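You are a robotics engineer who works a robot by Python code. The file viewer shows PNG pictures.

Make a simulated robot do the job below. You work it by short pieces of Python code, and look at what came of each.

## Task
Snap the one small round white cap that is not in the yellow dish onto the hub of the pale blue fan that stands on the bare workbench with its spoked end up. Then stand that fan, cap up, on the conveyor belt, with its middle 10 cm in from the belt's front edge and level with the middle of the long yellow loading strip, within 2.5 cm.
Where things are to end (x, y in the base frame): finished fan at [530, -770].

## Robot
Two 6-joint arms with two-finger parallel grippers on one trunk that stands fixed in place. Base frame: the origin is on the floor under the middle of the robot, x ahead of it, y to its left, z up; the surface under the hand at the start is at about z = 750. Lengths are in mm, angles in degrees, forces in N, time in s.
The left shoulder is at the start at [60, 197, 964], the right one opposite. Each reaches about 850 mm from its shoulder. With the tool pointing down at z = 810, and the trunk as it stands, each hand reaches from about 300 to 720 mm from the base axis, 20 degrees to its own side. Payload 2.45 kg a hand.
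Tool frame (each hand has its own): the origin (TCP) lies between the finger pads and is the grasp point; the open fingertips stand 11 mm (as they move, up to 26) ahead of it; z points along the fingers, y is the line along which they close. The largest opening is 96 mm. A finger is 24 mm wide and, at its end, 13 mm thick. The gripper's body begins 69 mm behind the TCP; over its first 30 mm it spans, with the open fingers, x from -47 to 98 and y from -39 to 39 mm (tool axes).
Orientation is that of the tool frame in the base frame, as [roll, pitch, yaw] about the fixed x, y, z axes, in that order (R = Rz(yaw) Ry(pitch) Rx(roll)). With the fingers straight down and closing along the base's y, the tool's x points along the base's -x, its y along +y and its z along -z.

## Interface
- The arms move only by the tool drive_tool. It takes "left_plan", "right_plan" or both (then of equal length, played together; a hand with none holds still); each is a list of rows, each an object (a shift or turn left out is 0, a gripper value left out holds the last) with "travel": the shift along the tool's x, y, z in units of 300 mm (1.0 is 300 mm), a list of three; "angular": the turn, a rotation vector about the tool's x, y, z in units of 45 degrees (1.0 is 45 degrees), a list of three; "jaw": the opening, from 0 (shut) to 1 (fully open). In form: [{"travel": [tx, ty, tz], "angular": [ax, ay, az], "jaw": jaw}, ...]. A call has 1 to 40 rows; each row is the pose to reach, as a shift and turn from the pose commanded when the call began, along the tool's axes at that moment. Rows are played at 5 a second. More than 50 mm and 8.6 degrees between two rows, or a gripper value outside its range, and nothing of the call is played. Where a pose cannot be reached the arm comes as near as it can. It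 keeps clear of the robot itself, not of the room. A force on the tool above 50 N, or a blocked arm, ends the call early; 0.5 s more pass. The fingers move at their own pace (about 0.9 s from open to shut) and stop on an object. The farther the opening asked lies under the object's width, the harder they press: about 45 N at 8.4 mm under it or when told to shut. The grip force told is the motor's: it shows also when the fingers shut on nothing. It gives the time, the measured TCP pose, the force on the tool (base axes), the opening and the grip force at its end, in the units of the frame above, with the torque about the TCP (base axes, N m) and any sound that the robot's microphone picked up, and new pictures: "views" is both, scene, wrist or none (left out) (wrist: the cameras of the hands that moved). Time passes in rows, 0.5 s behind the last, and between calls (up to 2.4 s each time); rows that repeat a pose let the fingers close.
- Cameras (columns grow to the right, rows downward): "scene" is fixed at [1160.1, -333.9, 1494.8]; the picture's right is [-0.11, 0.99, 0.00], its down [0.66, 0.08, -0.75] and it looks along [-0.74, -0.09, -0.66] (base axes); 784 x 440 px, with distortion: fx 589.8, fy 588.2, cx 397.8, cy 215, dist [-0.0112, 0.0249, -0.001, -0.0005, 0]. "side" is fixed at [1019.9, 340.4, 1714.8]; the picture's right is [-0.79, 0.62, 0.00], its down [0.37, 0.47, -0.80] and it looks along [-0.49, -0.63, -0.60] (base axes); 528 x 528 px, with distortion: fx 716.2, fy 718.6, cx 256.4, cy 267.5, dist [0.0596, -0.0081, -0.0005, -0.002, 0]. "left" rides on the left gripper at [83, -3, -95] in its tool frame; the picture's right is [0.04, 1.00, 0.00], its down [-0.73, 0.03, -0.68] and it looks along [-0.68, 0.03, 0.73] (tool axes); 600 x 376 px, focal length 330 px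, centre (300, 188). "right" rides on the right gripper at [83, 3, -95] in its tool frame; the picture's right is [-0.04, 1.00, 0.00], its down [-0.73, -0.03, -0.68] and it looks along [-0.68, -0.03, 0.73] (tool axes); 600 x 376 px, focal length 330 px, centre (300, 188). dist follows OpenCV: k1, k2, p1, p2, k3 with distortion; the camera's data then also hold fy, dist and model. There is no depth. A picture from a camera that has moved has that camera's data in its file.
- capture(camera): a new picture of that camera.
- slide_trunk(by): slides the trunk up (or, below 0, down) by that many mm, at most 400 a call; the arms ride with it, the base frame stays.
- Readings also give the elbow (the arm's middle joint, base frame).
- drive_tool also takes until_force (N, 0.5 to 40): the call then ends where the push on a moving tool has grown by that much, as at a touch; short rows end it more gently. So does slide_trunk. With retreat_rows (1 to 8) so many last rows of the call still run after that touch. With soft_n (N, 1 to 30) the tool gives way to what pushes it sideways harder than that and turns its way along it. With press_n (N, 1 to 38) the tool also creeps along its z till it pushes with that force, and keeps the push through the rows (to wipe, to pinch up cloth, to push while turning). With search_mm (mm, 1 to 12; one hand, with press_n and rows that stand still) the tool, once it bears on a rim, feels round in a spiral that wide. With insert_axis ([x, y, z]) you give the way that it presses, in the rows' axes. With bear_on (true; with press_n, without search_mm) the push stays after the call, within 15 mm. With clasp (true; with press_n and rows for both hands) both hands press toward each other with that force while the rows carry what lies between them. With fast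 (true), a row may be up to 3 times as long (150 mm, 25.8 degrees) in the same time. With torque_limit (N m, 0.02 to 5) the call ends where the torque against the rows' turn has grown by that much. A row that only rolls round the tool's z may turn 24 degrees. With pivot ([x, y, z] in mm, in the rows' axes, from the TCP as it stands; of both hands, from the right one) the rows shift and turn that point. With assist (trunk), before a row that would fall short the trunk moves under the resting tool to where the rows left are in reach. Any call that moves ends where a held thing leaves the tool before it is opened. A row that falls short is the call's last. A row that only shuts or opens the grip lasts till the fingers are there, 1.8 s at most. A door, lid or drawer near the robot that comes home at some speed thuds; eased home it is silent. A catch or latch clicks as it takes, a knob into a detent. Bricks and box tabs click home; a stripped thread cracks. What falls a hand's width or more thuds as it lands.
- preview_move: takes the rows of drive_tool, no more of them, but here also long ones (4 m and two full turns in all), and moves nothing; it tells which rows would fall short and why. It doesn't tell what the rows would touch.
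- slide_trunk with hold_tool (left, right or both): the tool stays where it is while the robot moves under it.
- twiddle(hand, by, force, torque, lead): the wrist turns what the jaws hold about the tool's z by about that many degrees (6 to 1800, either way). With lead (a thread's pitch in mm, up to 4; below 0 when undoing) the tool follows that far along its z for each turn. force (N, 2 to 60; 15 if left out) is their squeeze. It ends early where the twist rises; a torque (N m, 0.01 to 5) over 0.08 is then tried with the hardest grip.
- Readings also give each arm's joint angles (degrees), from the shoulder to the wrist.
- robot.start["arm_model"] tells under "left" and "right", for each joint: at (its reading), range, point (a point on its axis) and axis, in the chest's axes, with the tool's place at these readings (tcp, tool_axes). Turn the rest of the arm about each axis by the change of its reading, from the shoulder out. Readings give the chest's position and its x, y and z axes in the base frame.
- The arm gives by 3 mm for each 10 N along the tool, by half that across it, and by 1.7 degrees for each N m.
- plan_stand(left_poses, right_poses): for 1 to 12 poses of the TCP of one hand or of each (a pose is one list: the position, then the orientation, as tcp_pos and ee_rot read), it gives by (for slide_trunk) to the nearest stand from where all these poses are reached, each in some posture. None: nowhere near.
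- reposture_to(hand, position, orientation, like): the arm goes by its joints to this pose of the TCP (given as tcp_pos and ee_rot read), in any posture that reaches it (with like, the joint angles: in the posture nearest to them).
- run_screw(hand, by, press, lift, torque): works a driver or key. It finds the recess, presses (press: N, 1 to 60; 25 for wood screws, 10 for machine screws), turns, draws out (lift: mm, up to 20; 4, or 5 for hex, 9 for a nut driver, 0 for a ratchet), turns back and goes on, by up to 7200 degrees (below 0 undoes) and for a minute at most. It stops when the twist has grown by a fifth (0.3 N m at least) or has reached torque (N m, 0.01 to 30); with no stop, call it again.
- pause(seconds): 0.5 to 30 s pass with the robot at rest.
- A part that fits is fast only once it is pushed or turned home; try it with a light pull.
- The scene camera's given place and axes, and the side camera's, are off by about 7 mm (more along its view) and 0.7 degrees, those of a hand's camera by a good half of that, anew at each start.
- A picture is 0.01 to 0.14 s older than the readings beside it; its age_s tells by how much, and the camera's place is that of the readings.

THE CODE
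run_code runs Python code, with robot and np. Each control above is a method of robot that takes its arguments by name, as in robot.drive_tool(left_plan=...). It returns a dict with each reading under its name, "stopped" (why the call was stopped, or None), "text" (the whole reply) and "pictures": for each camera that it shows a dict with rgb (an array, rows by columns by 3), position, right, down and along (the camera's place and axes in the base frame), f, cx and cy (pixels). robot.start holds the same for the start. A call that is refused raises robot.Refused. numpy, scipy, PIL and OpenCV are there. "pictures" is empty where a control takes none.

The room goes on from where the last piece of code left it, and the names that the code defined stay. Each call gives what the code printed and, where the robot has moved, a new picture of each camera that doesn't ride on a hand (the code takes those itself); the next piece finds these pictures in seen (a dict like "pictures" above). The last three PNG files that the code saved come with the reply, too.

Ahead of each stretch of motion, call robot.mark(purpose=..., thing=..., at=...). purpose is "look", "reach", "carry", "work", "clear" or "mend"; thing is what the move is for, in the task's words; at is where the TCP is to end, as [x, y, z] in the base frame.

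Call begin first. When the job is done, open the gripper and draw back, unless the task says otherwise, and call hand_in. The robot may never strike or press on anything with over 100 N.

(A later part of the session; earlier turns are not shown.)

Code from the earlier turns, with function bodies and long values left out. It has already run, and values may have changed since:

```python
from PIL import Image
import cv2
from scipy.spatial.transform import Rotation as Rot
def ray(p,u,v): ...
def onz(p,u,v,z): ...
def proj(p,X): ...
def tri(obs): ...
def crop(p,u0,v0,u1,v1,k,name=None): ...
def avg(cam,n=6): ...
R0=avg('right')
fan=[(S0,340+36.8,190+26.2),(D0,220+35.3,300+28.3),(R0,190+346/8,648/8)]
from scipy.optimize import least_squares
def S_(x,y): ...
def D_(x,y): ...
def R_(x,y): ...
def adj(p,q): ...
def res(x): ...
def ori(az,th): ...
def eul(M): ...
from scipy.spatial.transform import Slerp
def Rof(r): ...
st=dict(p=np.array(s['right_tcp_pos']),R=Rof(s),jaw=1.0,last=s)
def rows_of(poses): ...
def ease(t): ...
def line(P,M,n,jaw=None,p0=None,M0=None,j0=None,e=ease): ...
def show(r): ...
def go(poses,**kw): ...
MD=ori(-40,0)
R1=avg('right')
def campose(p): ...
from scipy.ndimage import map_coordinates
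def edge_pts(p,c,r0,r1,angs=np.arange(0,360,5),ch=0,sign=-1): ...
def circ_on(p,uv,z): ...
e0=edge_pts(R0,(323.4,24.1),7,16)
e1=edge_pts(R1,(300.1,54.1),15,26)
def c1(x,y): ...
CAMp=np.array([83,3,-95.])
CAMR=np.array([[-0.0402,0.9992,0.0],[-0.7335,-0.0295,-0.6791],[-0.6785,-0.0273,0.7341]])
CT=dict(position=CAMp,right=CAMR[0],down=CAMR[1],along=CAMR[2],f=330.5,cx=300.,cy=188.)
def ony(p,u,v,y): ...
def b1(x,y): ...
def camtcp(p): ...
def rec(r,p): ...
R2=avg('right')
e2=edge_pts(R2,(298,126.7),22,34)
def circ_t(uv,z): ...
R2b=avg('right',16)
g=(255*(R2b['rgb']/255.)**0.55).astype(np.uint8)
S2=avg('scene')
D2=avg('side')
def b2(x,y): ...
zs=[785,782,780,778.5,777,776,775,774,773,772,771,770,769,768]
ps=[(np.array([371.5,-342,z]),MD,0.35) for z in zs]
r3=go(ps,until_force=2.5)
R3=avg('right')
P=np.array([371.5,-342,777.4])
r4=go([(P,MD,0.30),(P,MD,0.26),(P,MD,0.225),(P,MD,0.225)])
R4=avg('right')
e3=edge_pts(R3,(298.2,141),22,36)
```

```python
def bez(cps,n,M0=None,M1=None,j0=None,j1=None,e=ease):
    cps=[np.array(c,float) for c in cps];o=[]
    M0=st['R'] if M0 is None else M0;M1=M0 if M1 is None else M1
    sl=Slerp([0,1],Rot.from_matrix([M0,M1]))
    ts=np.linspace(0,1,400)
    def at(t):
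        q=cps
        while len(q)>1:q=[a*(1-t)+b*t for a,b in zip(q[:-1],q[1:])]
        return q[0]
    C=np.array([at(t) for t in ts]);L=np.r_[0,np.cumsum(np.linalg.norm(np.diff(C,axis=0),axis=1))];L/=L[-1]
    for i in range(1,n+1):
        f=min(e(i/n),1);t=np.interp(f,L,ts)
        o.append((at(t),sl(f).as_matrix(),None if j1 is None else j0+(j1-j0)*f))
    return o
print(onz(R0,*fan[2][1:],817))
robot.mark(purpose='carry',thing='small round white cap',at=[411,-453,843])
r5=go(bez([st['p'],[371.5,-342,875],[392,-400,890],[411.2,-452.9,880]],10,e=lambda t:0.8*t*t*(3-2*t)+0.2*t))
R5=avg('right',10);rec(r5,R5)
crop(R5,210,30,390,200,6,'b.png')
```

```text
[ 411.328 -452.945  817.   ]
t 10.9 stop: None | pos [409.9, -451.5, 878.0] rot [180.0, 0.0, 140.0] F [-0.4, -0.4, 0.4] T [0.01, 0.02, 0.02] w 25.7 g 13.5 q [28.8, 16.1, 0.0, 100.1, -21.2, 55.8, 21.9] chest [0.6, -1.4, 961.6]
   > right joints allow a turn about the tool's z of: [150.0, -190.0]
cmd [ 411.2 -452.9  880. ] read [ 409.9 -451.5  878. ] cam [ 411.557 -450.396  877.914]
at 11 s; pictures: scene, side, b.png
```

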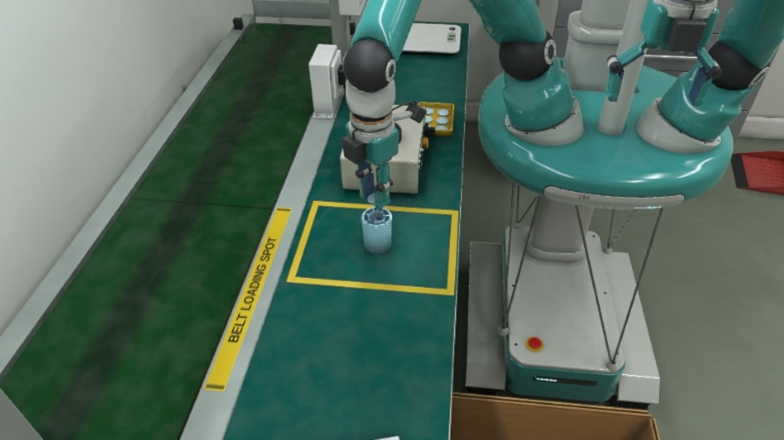

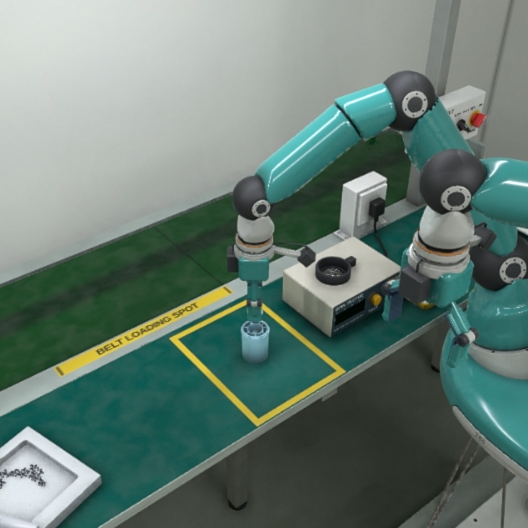

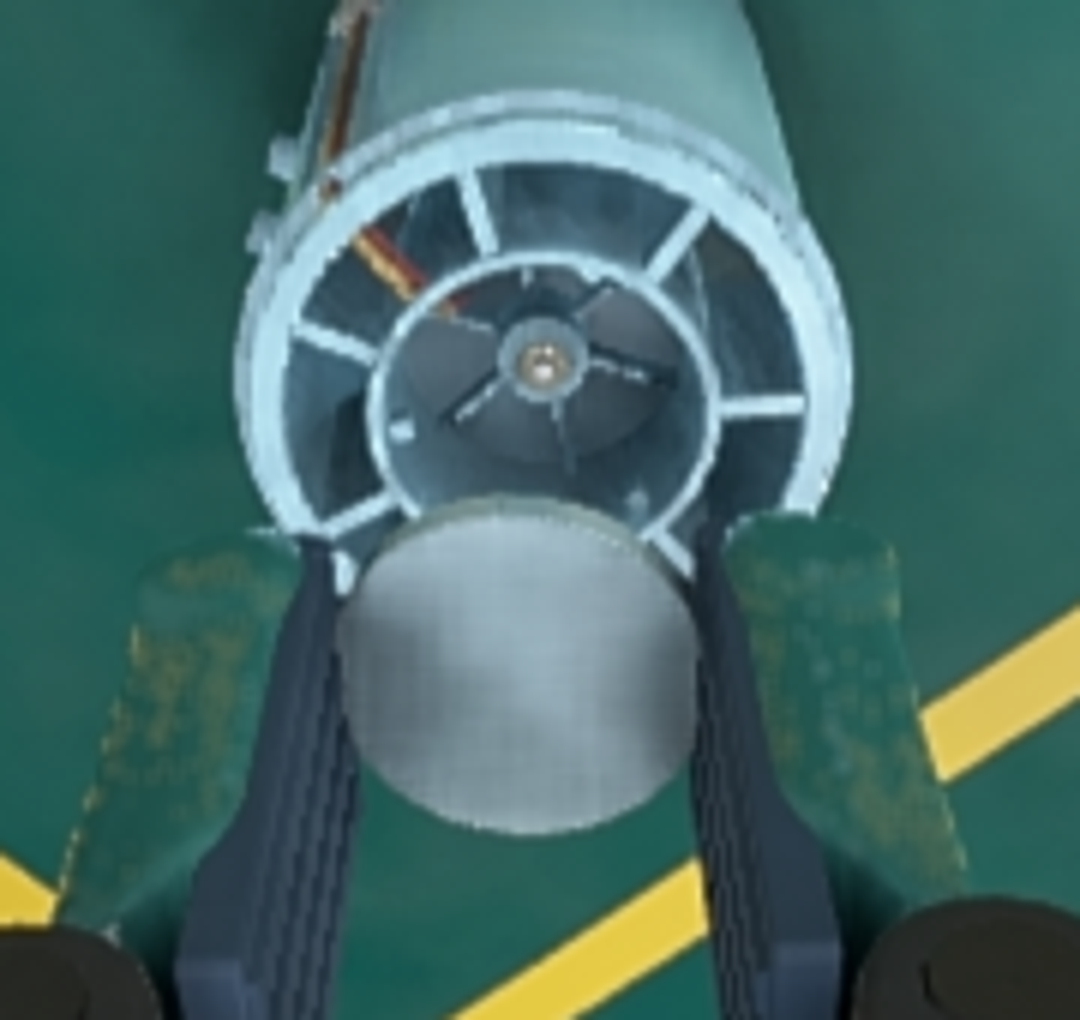

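```python
def ring_t(p,c,z,r0,r1,angs,mode,ch=None):
    im=p['rgb'].astype(float);im=im.mean(2) if ch is None else im[...,ch];o=[];rr=np.arange(r0,r1,0.03)
    for a in np.radians(angs):
        X=np.c_[c[0]+rr*np.cos(a),c[1]+rr*np.sin(a),np.full(len(rr),z)];uv=proj(CT,X)
        y=map_coordinates(im,[uv[:,1]-0.5,uv[:,0]-0.5],order=3)
        i=np.argmax(y if mode==0 else np.gradient(y)*mode);o.append(uv[i])
    return np.array(o)
def draw(p,box,k,sets,name):
    im=np.array(crop(p,*box,k)).copy()
    for uv,col in sets:
        for u,v in uv: cv2.circle(im,(int((u-box[0])*k),int((v-box[1])*k)),2,col,-1)
    Image.fromarray(im).save(name)
c=onz(CT,210+545/6,30+410/6,61);print(c)
A=np.arange(-125,126,4)
hub=ring_t(R5,c,61,12.5,16.5,A,0);hi=ring_t(R5,c,61,12.5,15,A,1);ho=ring_t(R5,c,61,14,16.5,A,-1);rim=ring_t(R5,c,61,20,23.5,np.arange(-112,113,4),1)
ce=np.r_[ring_t(R5,(1.2,-1.5),21.5,12,15.5,np.arange(125,236,4),-1,0)]
cn=ring_t(R5,(1.2,-1.5),21.5,12,14.2,np.arange(-45,46,4),1,2)
cn4=ring_t(R4,(1.2,-1.5),21.5,12,14.4,np.arange(-45,46,4),-1,0);ce4=ring_t(R4,(1.2,-1.5),21.5,12,15.5,np.arange(125,236,4),-1,0)
for z in (59,60,61,62,63): print(z,'hub',circ_t(hub,z),'in',circ_t(hi,z)[0],'out',circ_t(ho,z)[0],'rim',circ_t(rim,z))
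for z in (21,21.5,22): print(z,'cap4',circ_t(np.r_[cn4,ce4],z),'cap5',circ_t(np.r_[cn4,ce],z))
draw(R5,(240,40,360,180),8,[(hub,(255,0,0)),(rim,(255,0,255)),(ce,(255,255,0)),(cn4,(0,0,255))],'a.png')
# the same rings in the first picture
def ring_w(p,c,z,r0,r1,angs,mode):
    im=p['rgb'].astype(float).mean(2);o=[];rr=np.arange(r0,r1,0.05)
    for a in np.radians(angs):
        X=np.c_[c[0]+rr*np.cos(a),c[1]+rr*np.sin(a),np.full(len(rr),z)];uv=proj(p,X)
        y=map_coordinates(im,[uv[:,1]-0.5,uv[:,0]-0.5],order=3)
        i=np.argmax(y if mode==0 else np.gradient(y)*mode);o.append(uv[i])
    return np.array(o)
h0=ring_w(R0,(411.3,-452.9),817,12.5,16.5,np.arange(0,360,5),0);m0=ring_w(R0,(411.3,-452.9),817,19,24,np.arange(0,360,5),1)
for z in (813,815,817,819,821): print(z,circ_on(R0,h0,z)[0],circ_on(R5,hub,z)[0],circ_on(R0,m0,z)[0],circ_on(R5,rim,z)[0])
```

```text
[ 1.53  0.15 61.  ]
59 hub (array([ 1.438,  0.051, 14.397]), np.float64(0.5772879777981221)) in [ 1.464  0.043 13.798] out [ 1.425  0.072 14.991] rim (array([ 1.443,  0.059, 22.165]), np.float64(0.12895140306890507))
60 hub (array([ 0.909,  0.032, 14.491]), np.float64(0.5810351380642302)) in [ 0.935  0.024 13.887] out [ 0.896  0.053 15.088] rim (array([ 0.914,  0.04 , 22.309]), np.float64(0.12978938371027476))
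61 hub (array([ 0.379,  0.012, 14.584]), np.float64(0.5847822784689782)) in [ 0.405  0.005 13.977] out [ 0.366  0.034 15.185] rim (array([ 0.384,  0.021, 22.453]), np.float64(0.13062738601326093))
62 hub (array([-0.15 , -0.007, 14.678]), np.float64(0.58852940005719)) in [-0.124 -0.015 14.066] out [-0.164  0.015 15.283] rim (array([-0.145,  0.001, 22.597]), np.float64(0.13146541035529277))
63 hub (array([-0.68 , -0.026, 14.771]), np.float64(0.5922765017179813)) in [-0.653 -0.034 14.156] out [-0.694 -0.004 15.38 ] rim (array([-0.675, -0.018, 22.741]), np.float64(0.13230345694061765))
21 cap4 (array([ 1.366, -1.348, 13.74 ]), np.float64(0.33068514507385055)) cap5 (array([ 1.345, -1.332, 13.768]), np.float64(0.3371298653304752))
21.5 cap4 (array([ 1.014, -1.366, 13.8  ]), np.float64(0.3321286685614465)) cap5 (array([ 0.994, -1.351, 13.827]), np.float64(0.33859414982023556))
22 cap4 (array([ 0.662, -1.385, 13.859]), np.float64(0.3335723312758552)) cap5 (array([ 0.642, -1.369, 13.886]), np.float64(0.3400585064720095))
813 [ 413.499 -453.925   14.667] [ 412.747 -451.517   14.948] [ 413.611 -454.013   22.398] [ 412.751 -451.509   23.016]
815 [ 412.591 -453.462   14.59 ] [ 411.961 -450.809   14.762] [ 412.702 -453.548   22.28 ] [ 411.965 -450.802   22.728]
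817 [ 411.682 -452.998   14.513] [ 411.176 -450.101   14.575] [ 411.794 -453.084   22.163] [ 411.179 -450.094   22.44 ]
819 [ 410.774 -452.534   14.436] [ 410.39  -449.393   14.389] [ 410.885 -452.62    22.045] [ 410.394 -449.386   22.153]
821 [ 409.866 -452.071   14.359] [ 409.605 -448.686   14.202] [ 409.977 -452.156   21.927] [ 409.608 -448.679   21.865]
at 11 s; pictures: a.png
```

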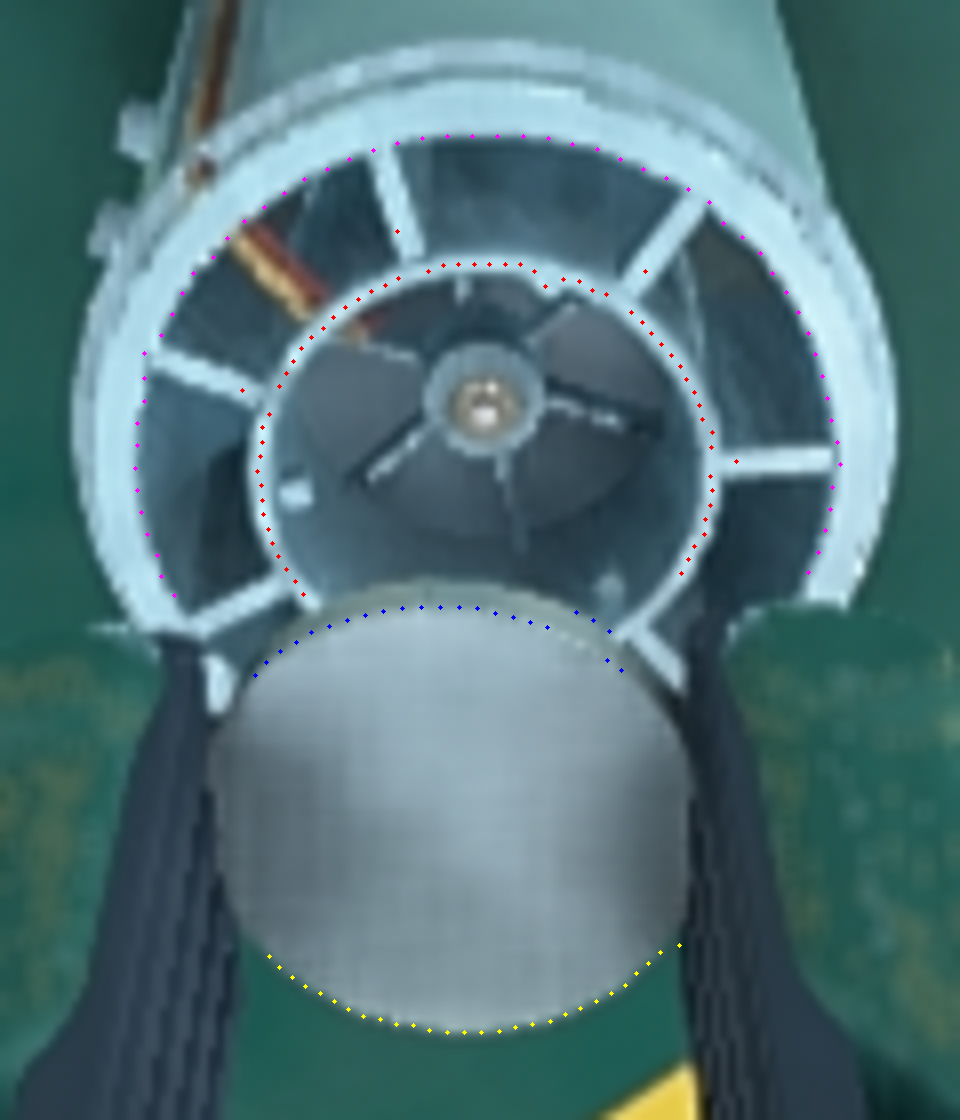

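```python
r6=go(line([411.95,-451.7,851],MD,4))
R6=avg('right',10);rec(r6,R6)
c=(1.1,-1.3);z6=30.5
rim6=ring_t(R6,c,z6,20,24,np.arange(-50,51,3),1)
rim6b=ring_t(R6,c,z6,20,24.5,np.arange(150,211,3),1)
hub6=ring_t(R6,c,z6,13.5,17,np.arange(-60,61,3),-1)
for z in (29,30,31,32): print(z,circ_t(rim6,z),circ_t(hub6,z))
draw(R6,(230,70,370,200),8,[(hub6,(255,0,0)),(rim6,(255,0,255))],'a.png')
```

```text
t 12.1 stop: None | pos [411.6, -452.0, 849.4] rot [180.0, 0.0, 140.0] F [-0.1, 0.2, -0.2] T [-0.01, -0.02, 0.04] w 25.7 g 14.1 q [29.8, 18.8, 0.0, 102.0, -22.4, 51.3, 23.0] chest [0.6, -1.5, 961.6]
   > right joints allow a turn about the tool's z of: [150.0, -190.0]
cmd [ 411.95 -451.7   851.  ] read [ 411.6 -452.   849.4] cam [ 413.43  -450.103  849.192]
29 (array([ 3.267, -1.997, 22.08 ]), np.float64(0.11798725206913245)) (array([ 3.137, -1.594, 15.125]), np.float64(0.8107642228694574))
30 (array([ 2.624, -2.037, 22.258]), np.float64(0.1189389556244531)) (array([ 2.492, -1.632, 15.248]), np.float64(0.8173148719520095))
31 (array([ 1.98 , -2.078, 22.436]), np.float64(0.1198906596845848)) (array([ 1.847, -1.669, 15.371]), np.float64(0.8238657595761064))
32 (array([ 1.337, -2.118, 22.614]), np.float64(0.12084236444476536)) (array([ 1.202, -1.707, 15.494]), np.float64(0.8304167903867674))
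at 12 s; pictures: scene, side, a.png
```

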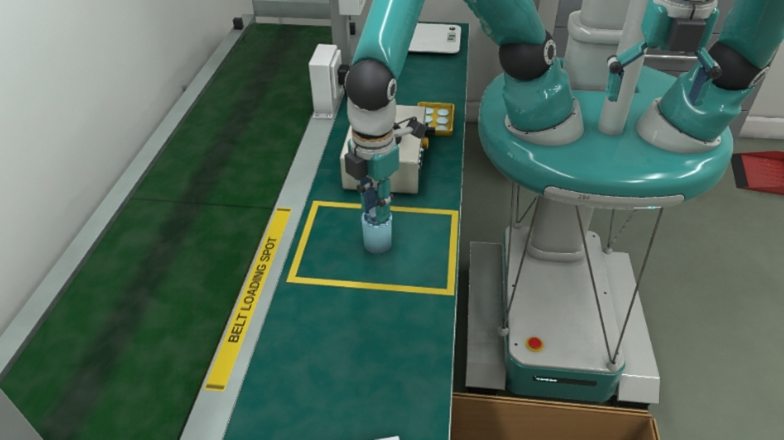

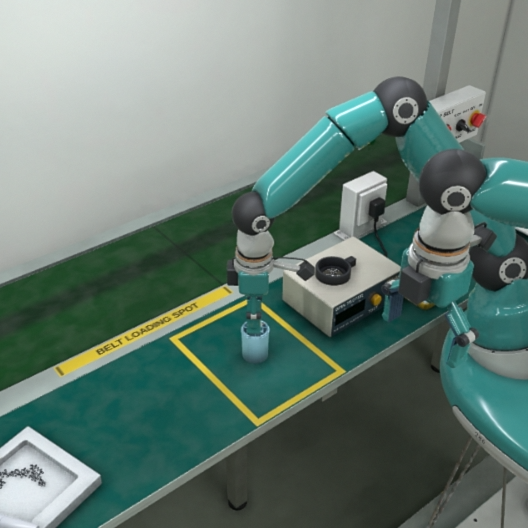

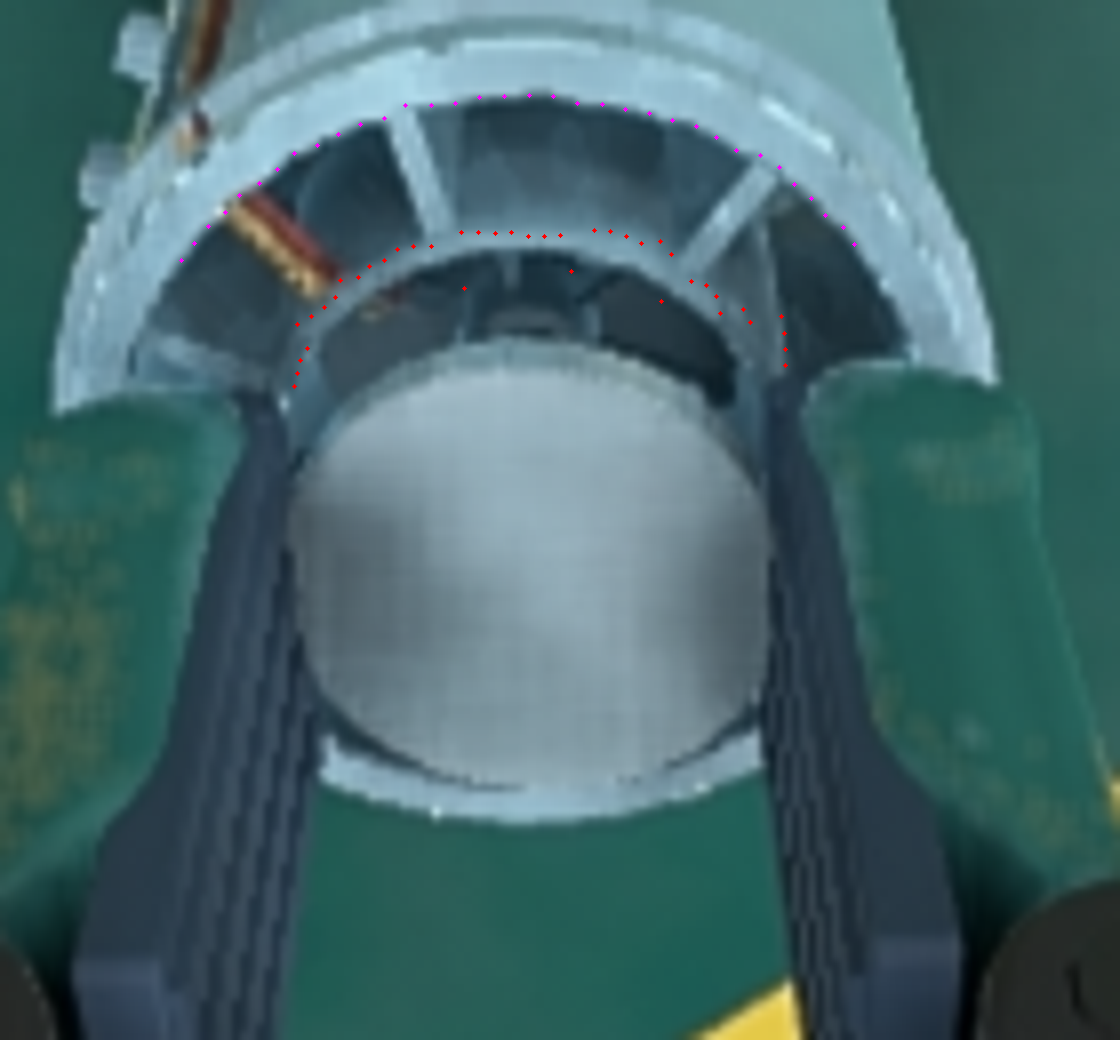

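```python
def rect(p,z,c=(1,-1.4),h=32,k=14):
    n=2*h*k;g=(np.arange(n)+0.5)/k-h
    Y,X=np.meshgrid(g+c[1],-g+c[0]);uv=proj(CT,np.c_[X.ravel(),Y.ravel(),np.full(X.size,z)]) if False else None
    Q=np.c_[X.ravel(),Y.ravel(),np.full(X.size,z)]-CAMp;q=Q@CAMR.T
    u=300+330.5*q[:,0]/q[:,2];v=188+330.5*q[:,1]/q[:,2]
    return cv2.remap(p['rgb'],(u-0.5).reshape(n,n).astype(np.float32),(v-0.5).reshape(n,n).astype(np.float32),cv2.INTER_CUBIC)
def circs(im,rs,h=32,k=14):
    im=im.copy()
    for r in rs:
        for a in np.radians(np.arange(0,360,4)): cv2.circle(im,(int(h*k+r*k*np.cos(a)),int(h*k+r*k*np.sin(a))),1,(255,0,0),-1)
    return im
a=circs(rect(R5,59.5,(1.17,0.04)),(13.85,15.05,22.24,25.5));b=circs(rect(R6,30.6,(1.8,-1.9)),(13.85,15.05,22.24,25.5));c_=circs(rect(R6,21.5,(1.0,-1.35)),(13.6,))
Image.fromarray(a).save('a.png');Image.fromarray(b).save('b.png');Image.fromarray(c_).save('c.png')
far6=ring_t(R6,(1.8,-1.9),30.6,24,28,np.arange(155,206,2),-1,0)
hi6=ring_t(R6,(1.8,-1.9),30.6,12.8,15,np.arange(-50,51,3),1)
for z in (29.5,30,30.5,31,31.5,32):
    x=circ_t(rim6,z)[0];P=np.array([onz(CT,u,v,z)[:2] for u,v in far6]);print(z,x,np.median(np.linalg.norm(P-x[:2],axis=1)),circ_t(far6,z),circ_t(hi6,z))
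```

```text
29.5 [ 2.945 -2.017 22.169] 24.75065246851637 (array([ 3.053, -2.122, 24.861]), np.float64(0.12573826451951556)) (array([ 3.419, -2.093, 13.432]), np.float64(0.10820322580646899))
30 [ 2.624 -2.037 22.258] 24.850041642745822 (array([ 2.731, -2.143, 24.961]), np.float64(0.12624509698065667)) (array([ 3.099, -2.113, 13.486]), np.float64(0.10863821233803954))
30.5 [ 2.302 -2.057 22.347] 24.949430909039023 (array([ 2.41 , -2.163, 25.06 ]), np.float64(0.12675195131662148)) (array([ 2.78 , -2.134, 13.539]), np.float64(0.1090732006778609))
31 [ 1.98  -2.078 22.436] 25.048820051645716 (array([ 2.089, -2.184, 25.16 ]), np.float64(0.12725882506121)) (array([ 2.46 , -2.154, 13.593]), np.float64(0.1095081899775178))
31.5 [ 1.659 -2.098 22.525] 25.14820913090487 (array([ 1.768, -2.205, 25.26 ]), np.float64(0.1277657186626232)) (array([ 2.141, -2.175, 13.647]), np.float64(0.10994318097698026))
32 [ 1.337 -2.118 22.614] 25.24759833255684 (array([ 1.447, -2.225, 25.36 ]), np.float64(0.12827263131685393)) (array([ 1.821, -2.195, 13.701]), np.float64(0.1103781727631145))
at 12 s; pictures: a.png, b.png, c.png
```

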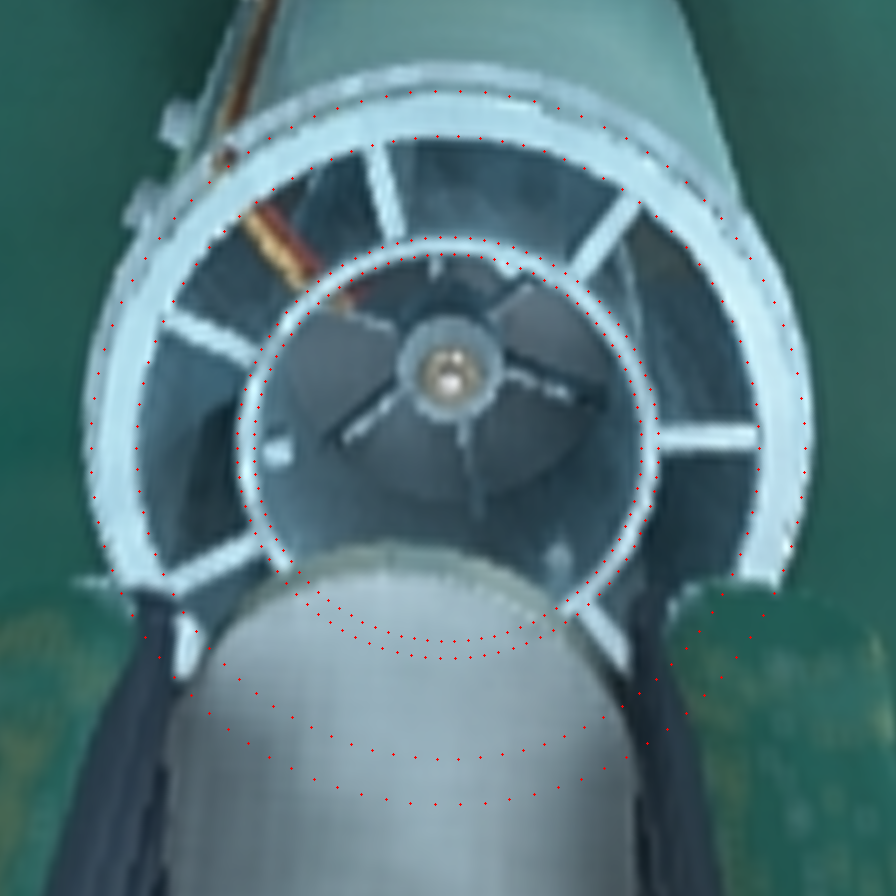

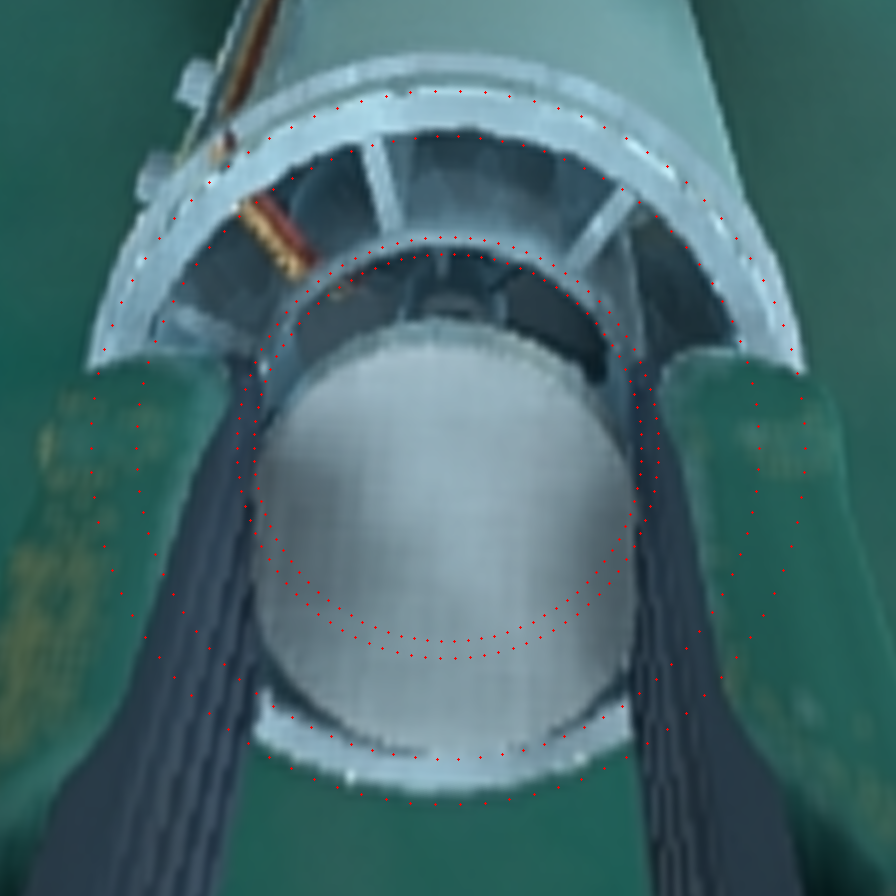

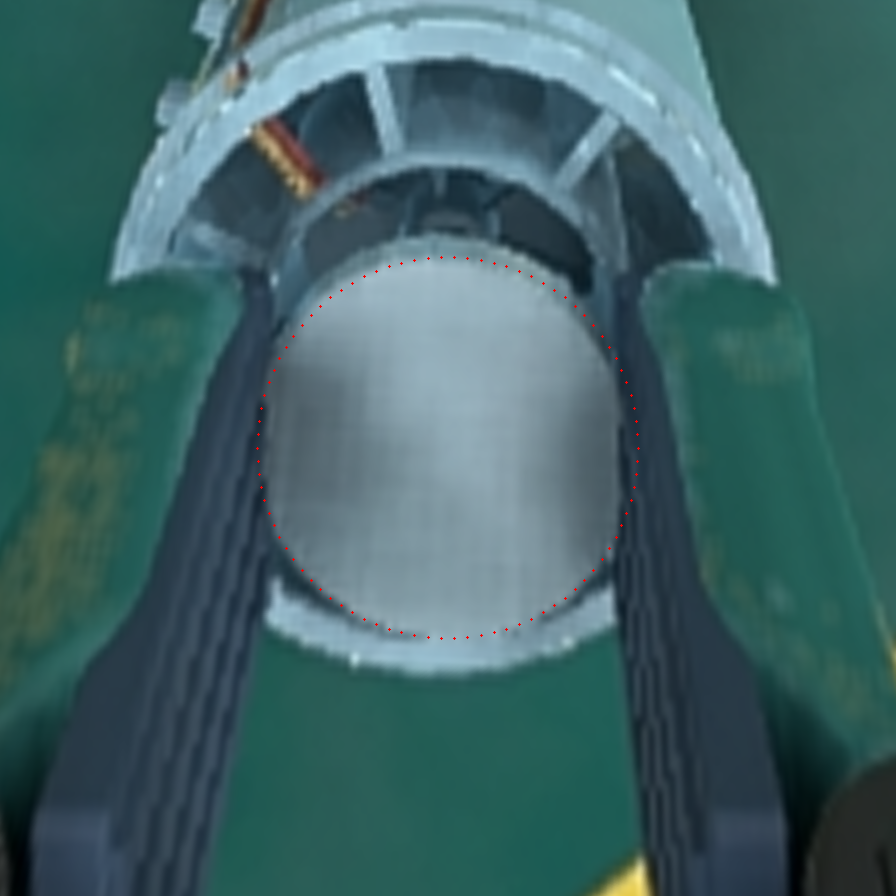

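```python
zs=[850,849,848,847.2,846.4,845.6,844.8,844,843.2,842.4,841.6]
r7=go([(np.array([410.9,-451.6,z]),MD,None) for z in zs],until_force=2.5)
R7=avg('right',10);rec(r7,R7)
z7=25.6
rim7=ring_t(R7,(1.2,-1.5),z7,20,24,np.arange(-50,51,3),1);far7=ring_t(R7,(1.2,-1.5),z7,23.5,28,np.arange(157,204,2),-1,0)
for z in (24.5,25,25.5,26,26.5,27): print(z,circ_t(rim7,z),circ_t(far7,z))
Image.fromarray(circs(rect(R7,z7,(1.0,-1.5)),(13.85,15.05,22.3,25.1))).save('b.png');Image.fromarray(circs(rect(R7,21.5,(1.0,-1.5)),(13.6,))).save('c.png')
```

```text
t 14.6 stop: stopped in row 10 (right hand): the force on the tool changed by as much as was asked; the commanded pose now lies on the row's line, as far along as the tool got | pos [410.9, -450.2, 845.4] rot [179.9, 0.1, 140.0] F [0.9, 1.0, 2.4] T [0.04, -0.04, 0.03] w 25.7 g 13.8 q [30.2, 19.1, 0.0, 102.7, -22.6, 50.0, 23.1] chest [0.6, -1.3, 961.6]
   > right joints allow a turn about the tool's z of: [150.0, -190.0]
   > stopped in row 10 (right hand): the force on the tool changed by as much as was asked; the commanded pose now lies on the row's line, as far along as the tool got
cmd [ 410.9 -450.2  845.4] read [ 410.9 -450.2  845.4] cam [ 412.77  -449.793  844.311]
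24.5 (array([ 1.898, -1.573, 22.139]), np.float64(0.11468030307479549)) (array([ 1.893, -1.617, 25.092]), np.float64(0.10728433215624368))
25 (array([ 1.558, -1.592, 22.231]), np.float64(0.11516214963907338)) (array([ 1.553, -1.636, 25.197]), np.float64(0.10773377931404897))
25.5 (array([ 1.219, -1.611, 22.324]), np.float64(0.11564401466008818)) (array([ 1.213, -1.655, 25.302]), np.float64(0.10818323162684579))
26 (array([ 0.88 , -1.631, 22.416]), np.float64(0.1161258984131271)) (array([ 0.874, -1.674, 25.407]), np.float64(0.10863269334872108))
26.5 (array([ 0.541, -1.65 , 22.509]), np.float64(0.11660780094097802)) (array([ 0.534, -1.694, 25.511]), np.float64(0.1090821539292428))
27 (array([ 0.201, -1.669, 22.601]), np.float64(0.11708972172837406)) (array([ 0.195, -1.713, 25.616]), np.float64(0.1095316251107254))
at 15 s; pictures: scene, side, b.png, c.png
```

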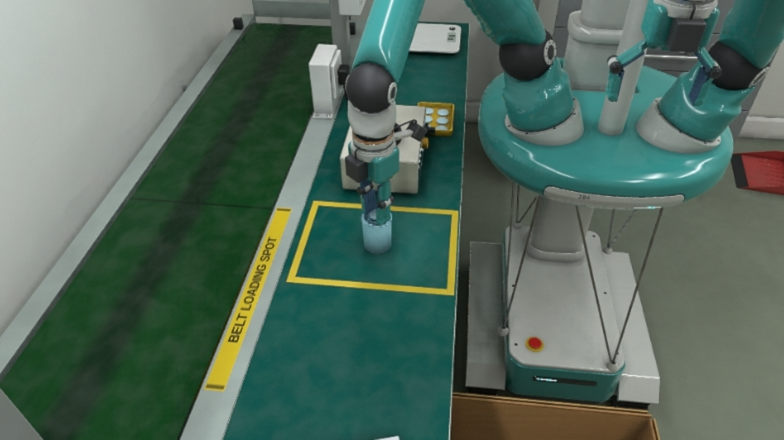

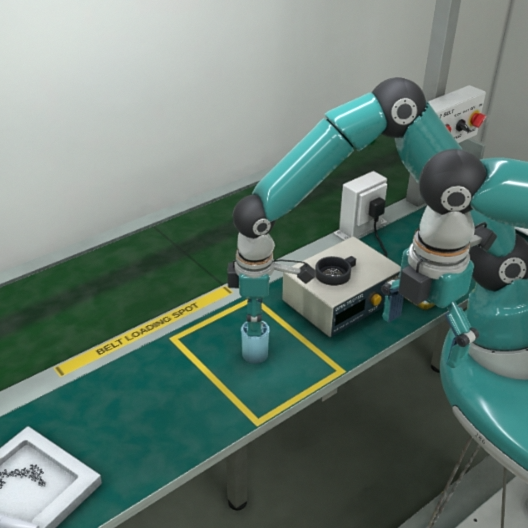

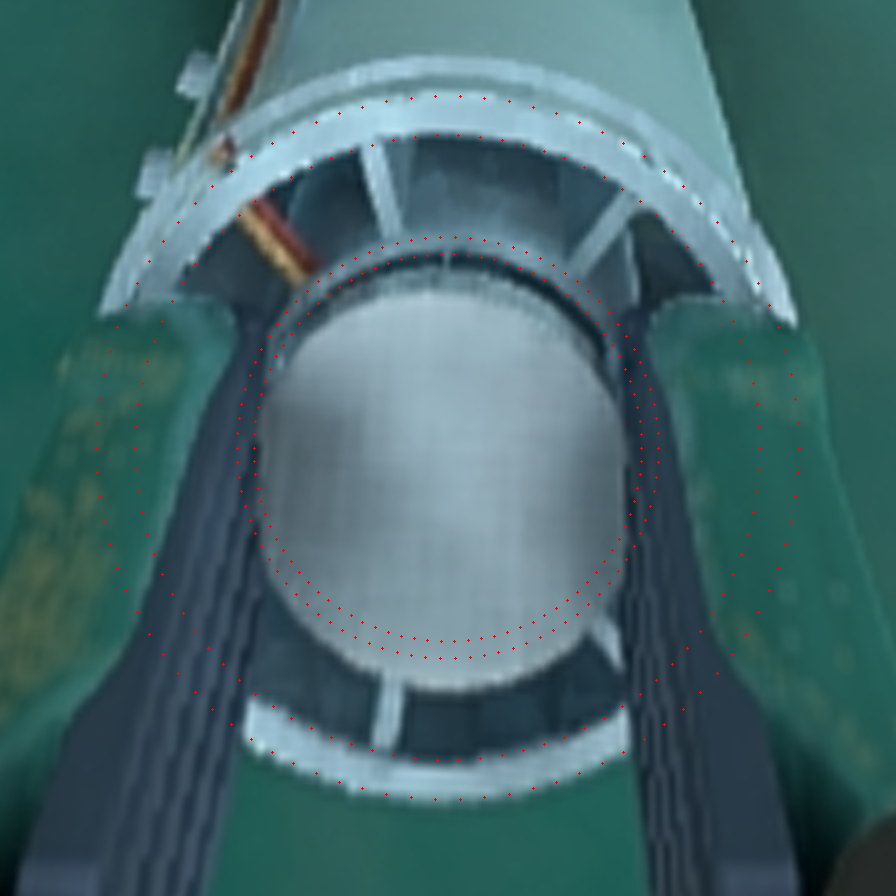

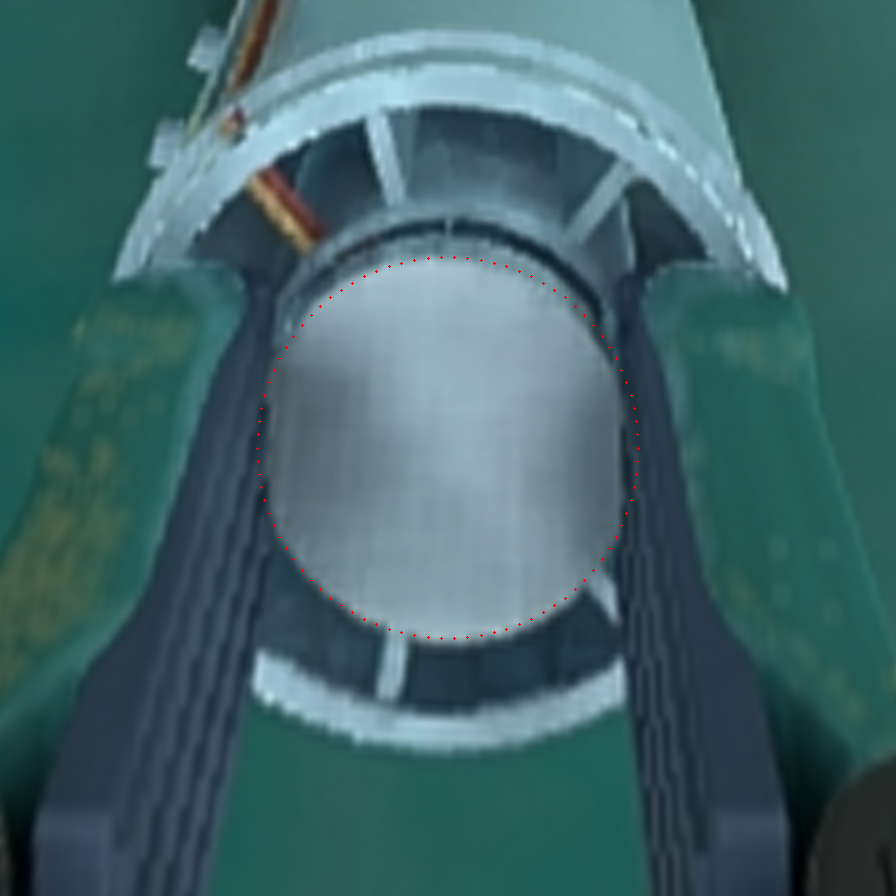

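```python
st['p']=np.array([410.9,-451.6,845.4]);st['R']=MD
robot.mark(purpose='work',thing='small round white cap on the hub',at=[411,-451,845])
xy=[410.9,-451.6]
r8=go([(np.array(xy+[z]),MD,j) for z,j in ((845.8,0.30),(846,0.345),(846.2,0.36),(849,0.36),(854,0.36),(857,0.36))])
R8=avg('right',10);rec(r8,R8)
z8=37
rim8=ring_t(R8,(1.2,-1.5),z8,20,24,np.arange(-60,61,3),1)
for z in (36,37,38): print(z,circ_t(rim8,z))
crop(R8,230,60,370,190,8,'a.png')
```

```text
t 17.2 stop: None | pos [410.2, -449.9, 856.3] rot [180.0, 0.0, 140.0] F [0.1, 0.6, -0.5] T [0.02, 0.02, -0.01] w 34.2 g 0.3 q [29.6, 18.1, 0.0, 102.1, -22.2, 51.8, 22.9] chest [0.6, -1.4, 961.6]
   > right joints allow a turn about the tool's z of: [150.0, -190.0]
cmd [ 410.9 -451.6  857. ] read [ 410.2 -449.9  856.3] cam [ 412.258 -448.882  853.315]
36 (array([ 0.294, -1.772, 22.439]), np.float64(0.11871665755903558))
37 (array([-0.338, -1.808, 22.611]), np.float64(0.11962746287504047))
38 (array([-0.97 , -1.844, 22.782]), np.float64(0.12053833547058063))
at 17 s; pictures: scene, side, a.png
```

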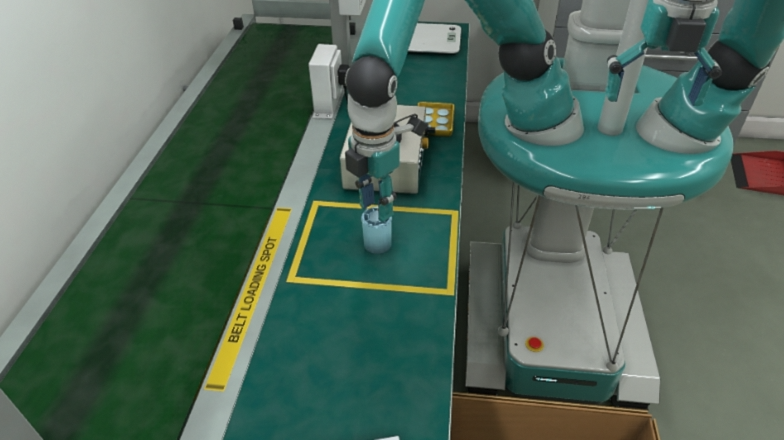

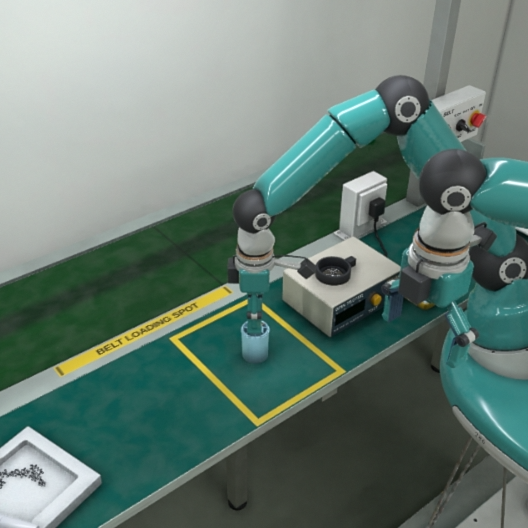

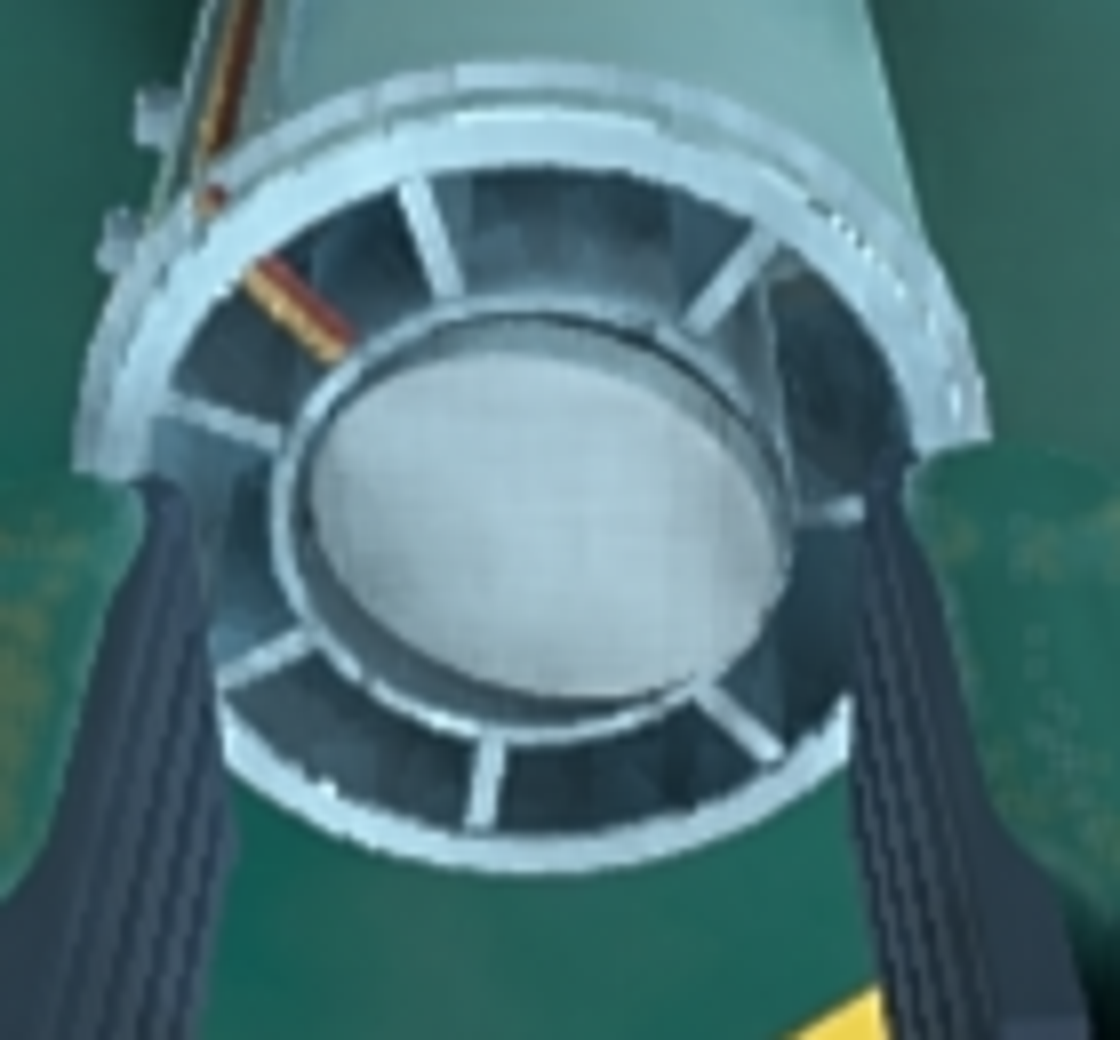

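```python
R8=avg('right',16)
crop(R8,258,88,338,160,14,'a.png')
# outline of the cap's top face, read off the enlarged picture
man=np.array([(313,480),(325,430),(370,385),(430,360),(500,350),(580,360),(650,385),(715,430),(765,490),(787,560),(770,620),(725,668),(660,692),(590,697),(510,688),(440,660),(375,612),(328,550)])/8+[230,60]
ctr=man.mean(0);im=R8['rgb'].astype(float)[...,0];ed=[]
el=cv2.fitEllipse(man.astype(np.float32));print(el)
for a in np.radians(np.arange(0,360,5)):
    th=np.radians(el[2]);Rm=np.array([[np.cos(th),-np.sin(th)],[np.sin(th),np.cos(th)]])
    q=np.array(el[0])+Rm@np.array([el[1][0]/2*np.cos(a),el[1][1]/2*np.sin(a)]);n=Rm@np.array([np.cos(a)/el[1][0],np.sin(a)/el[1][1]]);n/=np.linalg.norm(n)
    tt=np.arange(-1.3,1.3,0.05);y=map_coordinates(im,[q[1]+tt*n[1]-.5,q[0]+tt*n[0]-.5],order=3);ed.append(q+n*tt[np.argmin(np.gradient(y))])
ed=np.array(ed)
def fit3(uv,x0,r=13.55):
    rs=[ray(CT,*q) for q in uv];O=rs[0][0];Dd=np.array([d for _,d in rs])
    def f(x):
        n=np.array([x[3],x[4],1.]);n/=np.linalg.norm(n);t=((x[:3]-O)@n)/(Dd@n);return np.linalg.norm(O+Dd*t[:,None]-x[:3],axis=1)-r
    o=least_squares(f,x0,loss='soft_l1',f_scale=0.1);return o.x,np.degrees(np.arctan(np.hypot(*o.x[3:]))),np.std(o.fun)
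for r in (13.4,13.55,13.7): print(r,fit3(ed,[1,-1.5,35,0.1,0.1],r))
hub8=ring_t(R8,(0.7,-1.75),35.4,13.6,15.4,np.arange(0,360,5),0)
far8=ring_t(R8,(0.7,-1.75),35.4,20,24,np.arange(145,216,3),1);
for z in (34.5,35,35.5,36):print(z,circ_t(np.r_[rim8,far8],z),circ_t(hub8,z))
draw(R8,(258,88,338,160),14,[(ed,(255,0,0)),(hub8,(255,0,255))],'b.png')
S8=avg('scene');crop(S8,350,190,410,250,14,'c.png')
```

```text
((298.6343688964844, 125.57431030273438), (41.633548736572266, 60.648834228515625), 107.1694107055664)
13.4 (array([ 2.182, -1.204, 32.604,  0.239,  0.215]), np.float64(17.8126527392076), np.float64(0.2279944570324299))
13.55 (array([ 1.272, -1.252, 34.041,  0.239,  0.215]), np.float64(17.80861824482054), np.float64(0.23066810304190824))
13.7 (array([ 0.362, -1.3  , 35.478,  0.239,  0.215]), np.float64(17.80460623247394), np.float64(0.23334540767573456))
34.5 (array([ 1.297, -1.747, 22.136]), np.float64(0.18343099246683994)) (array([ 1.482, -1.956, 14.249]), np.float64(0.310270966502092))
35 (array([ 0.982, -1.766, 22.221]), np.float64(0.18414243052894538)) (array([ 1.167, -1.975, 14.304]), np.float64(0.31147961254851))
35.5 (array([ 0.667, -1.784, 22.307]), np.float64(0.18485389695816726)) (array([ 0.853, -1.994, 14.359]), np.float64(0.3126883320205166))
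36 (array([ 0.351, -1.802, 22.392]), np.float64(0.18556539096072838)) (array([ 0.538, -2.013, 14.414]), np.float64(0.31389713116659573))
at 17 s; pictures: a.png, b.png, c.png
```

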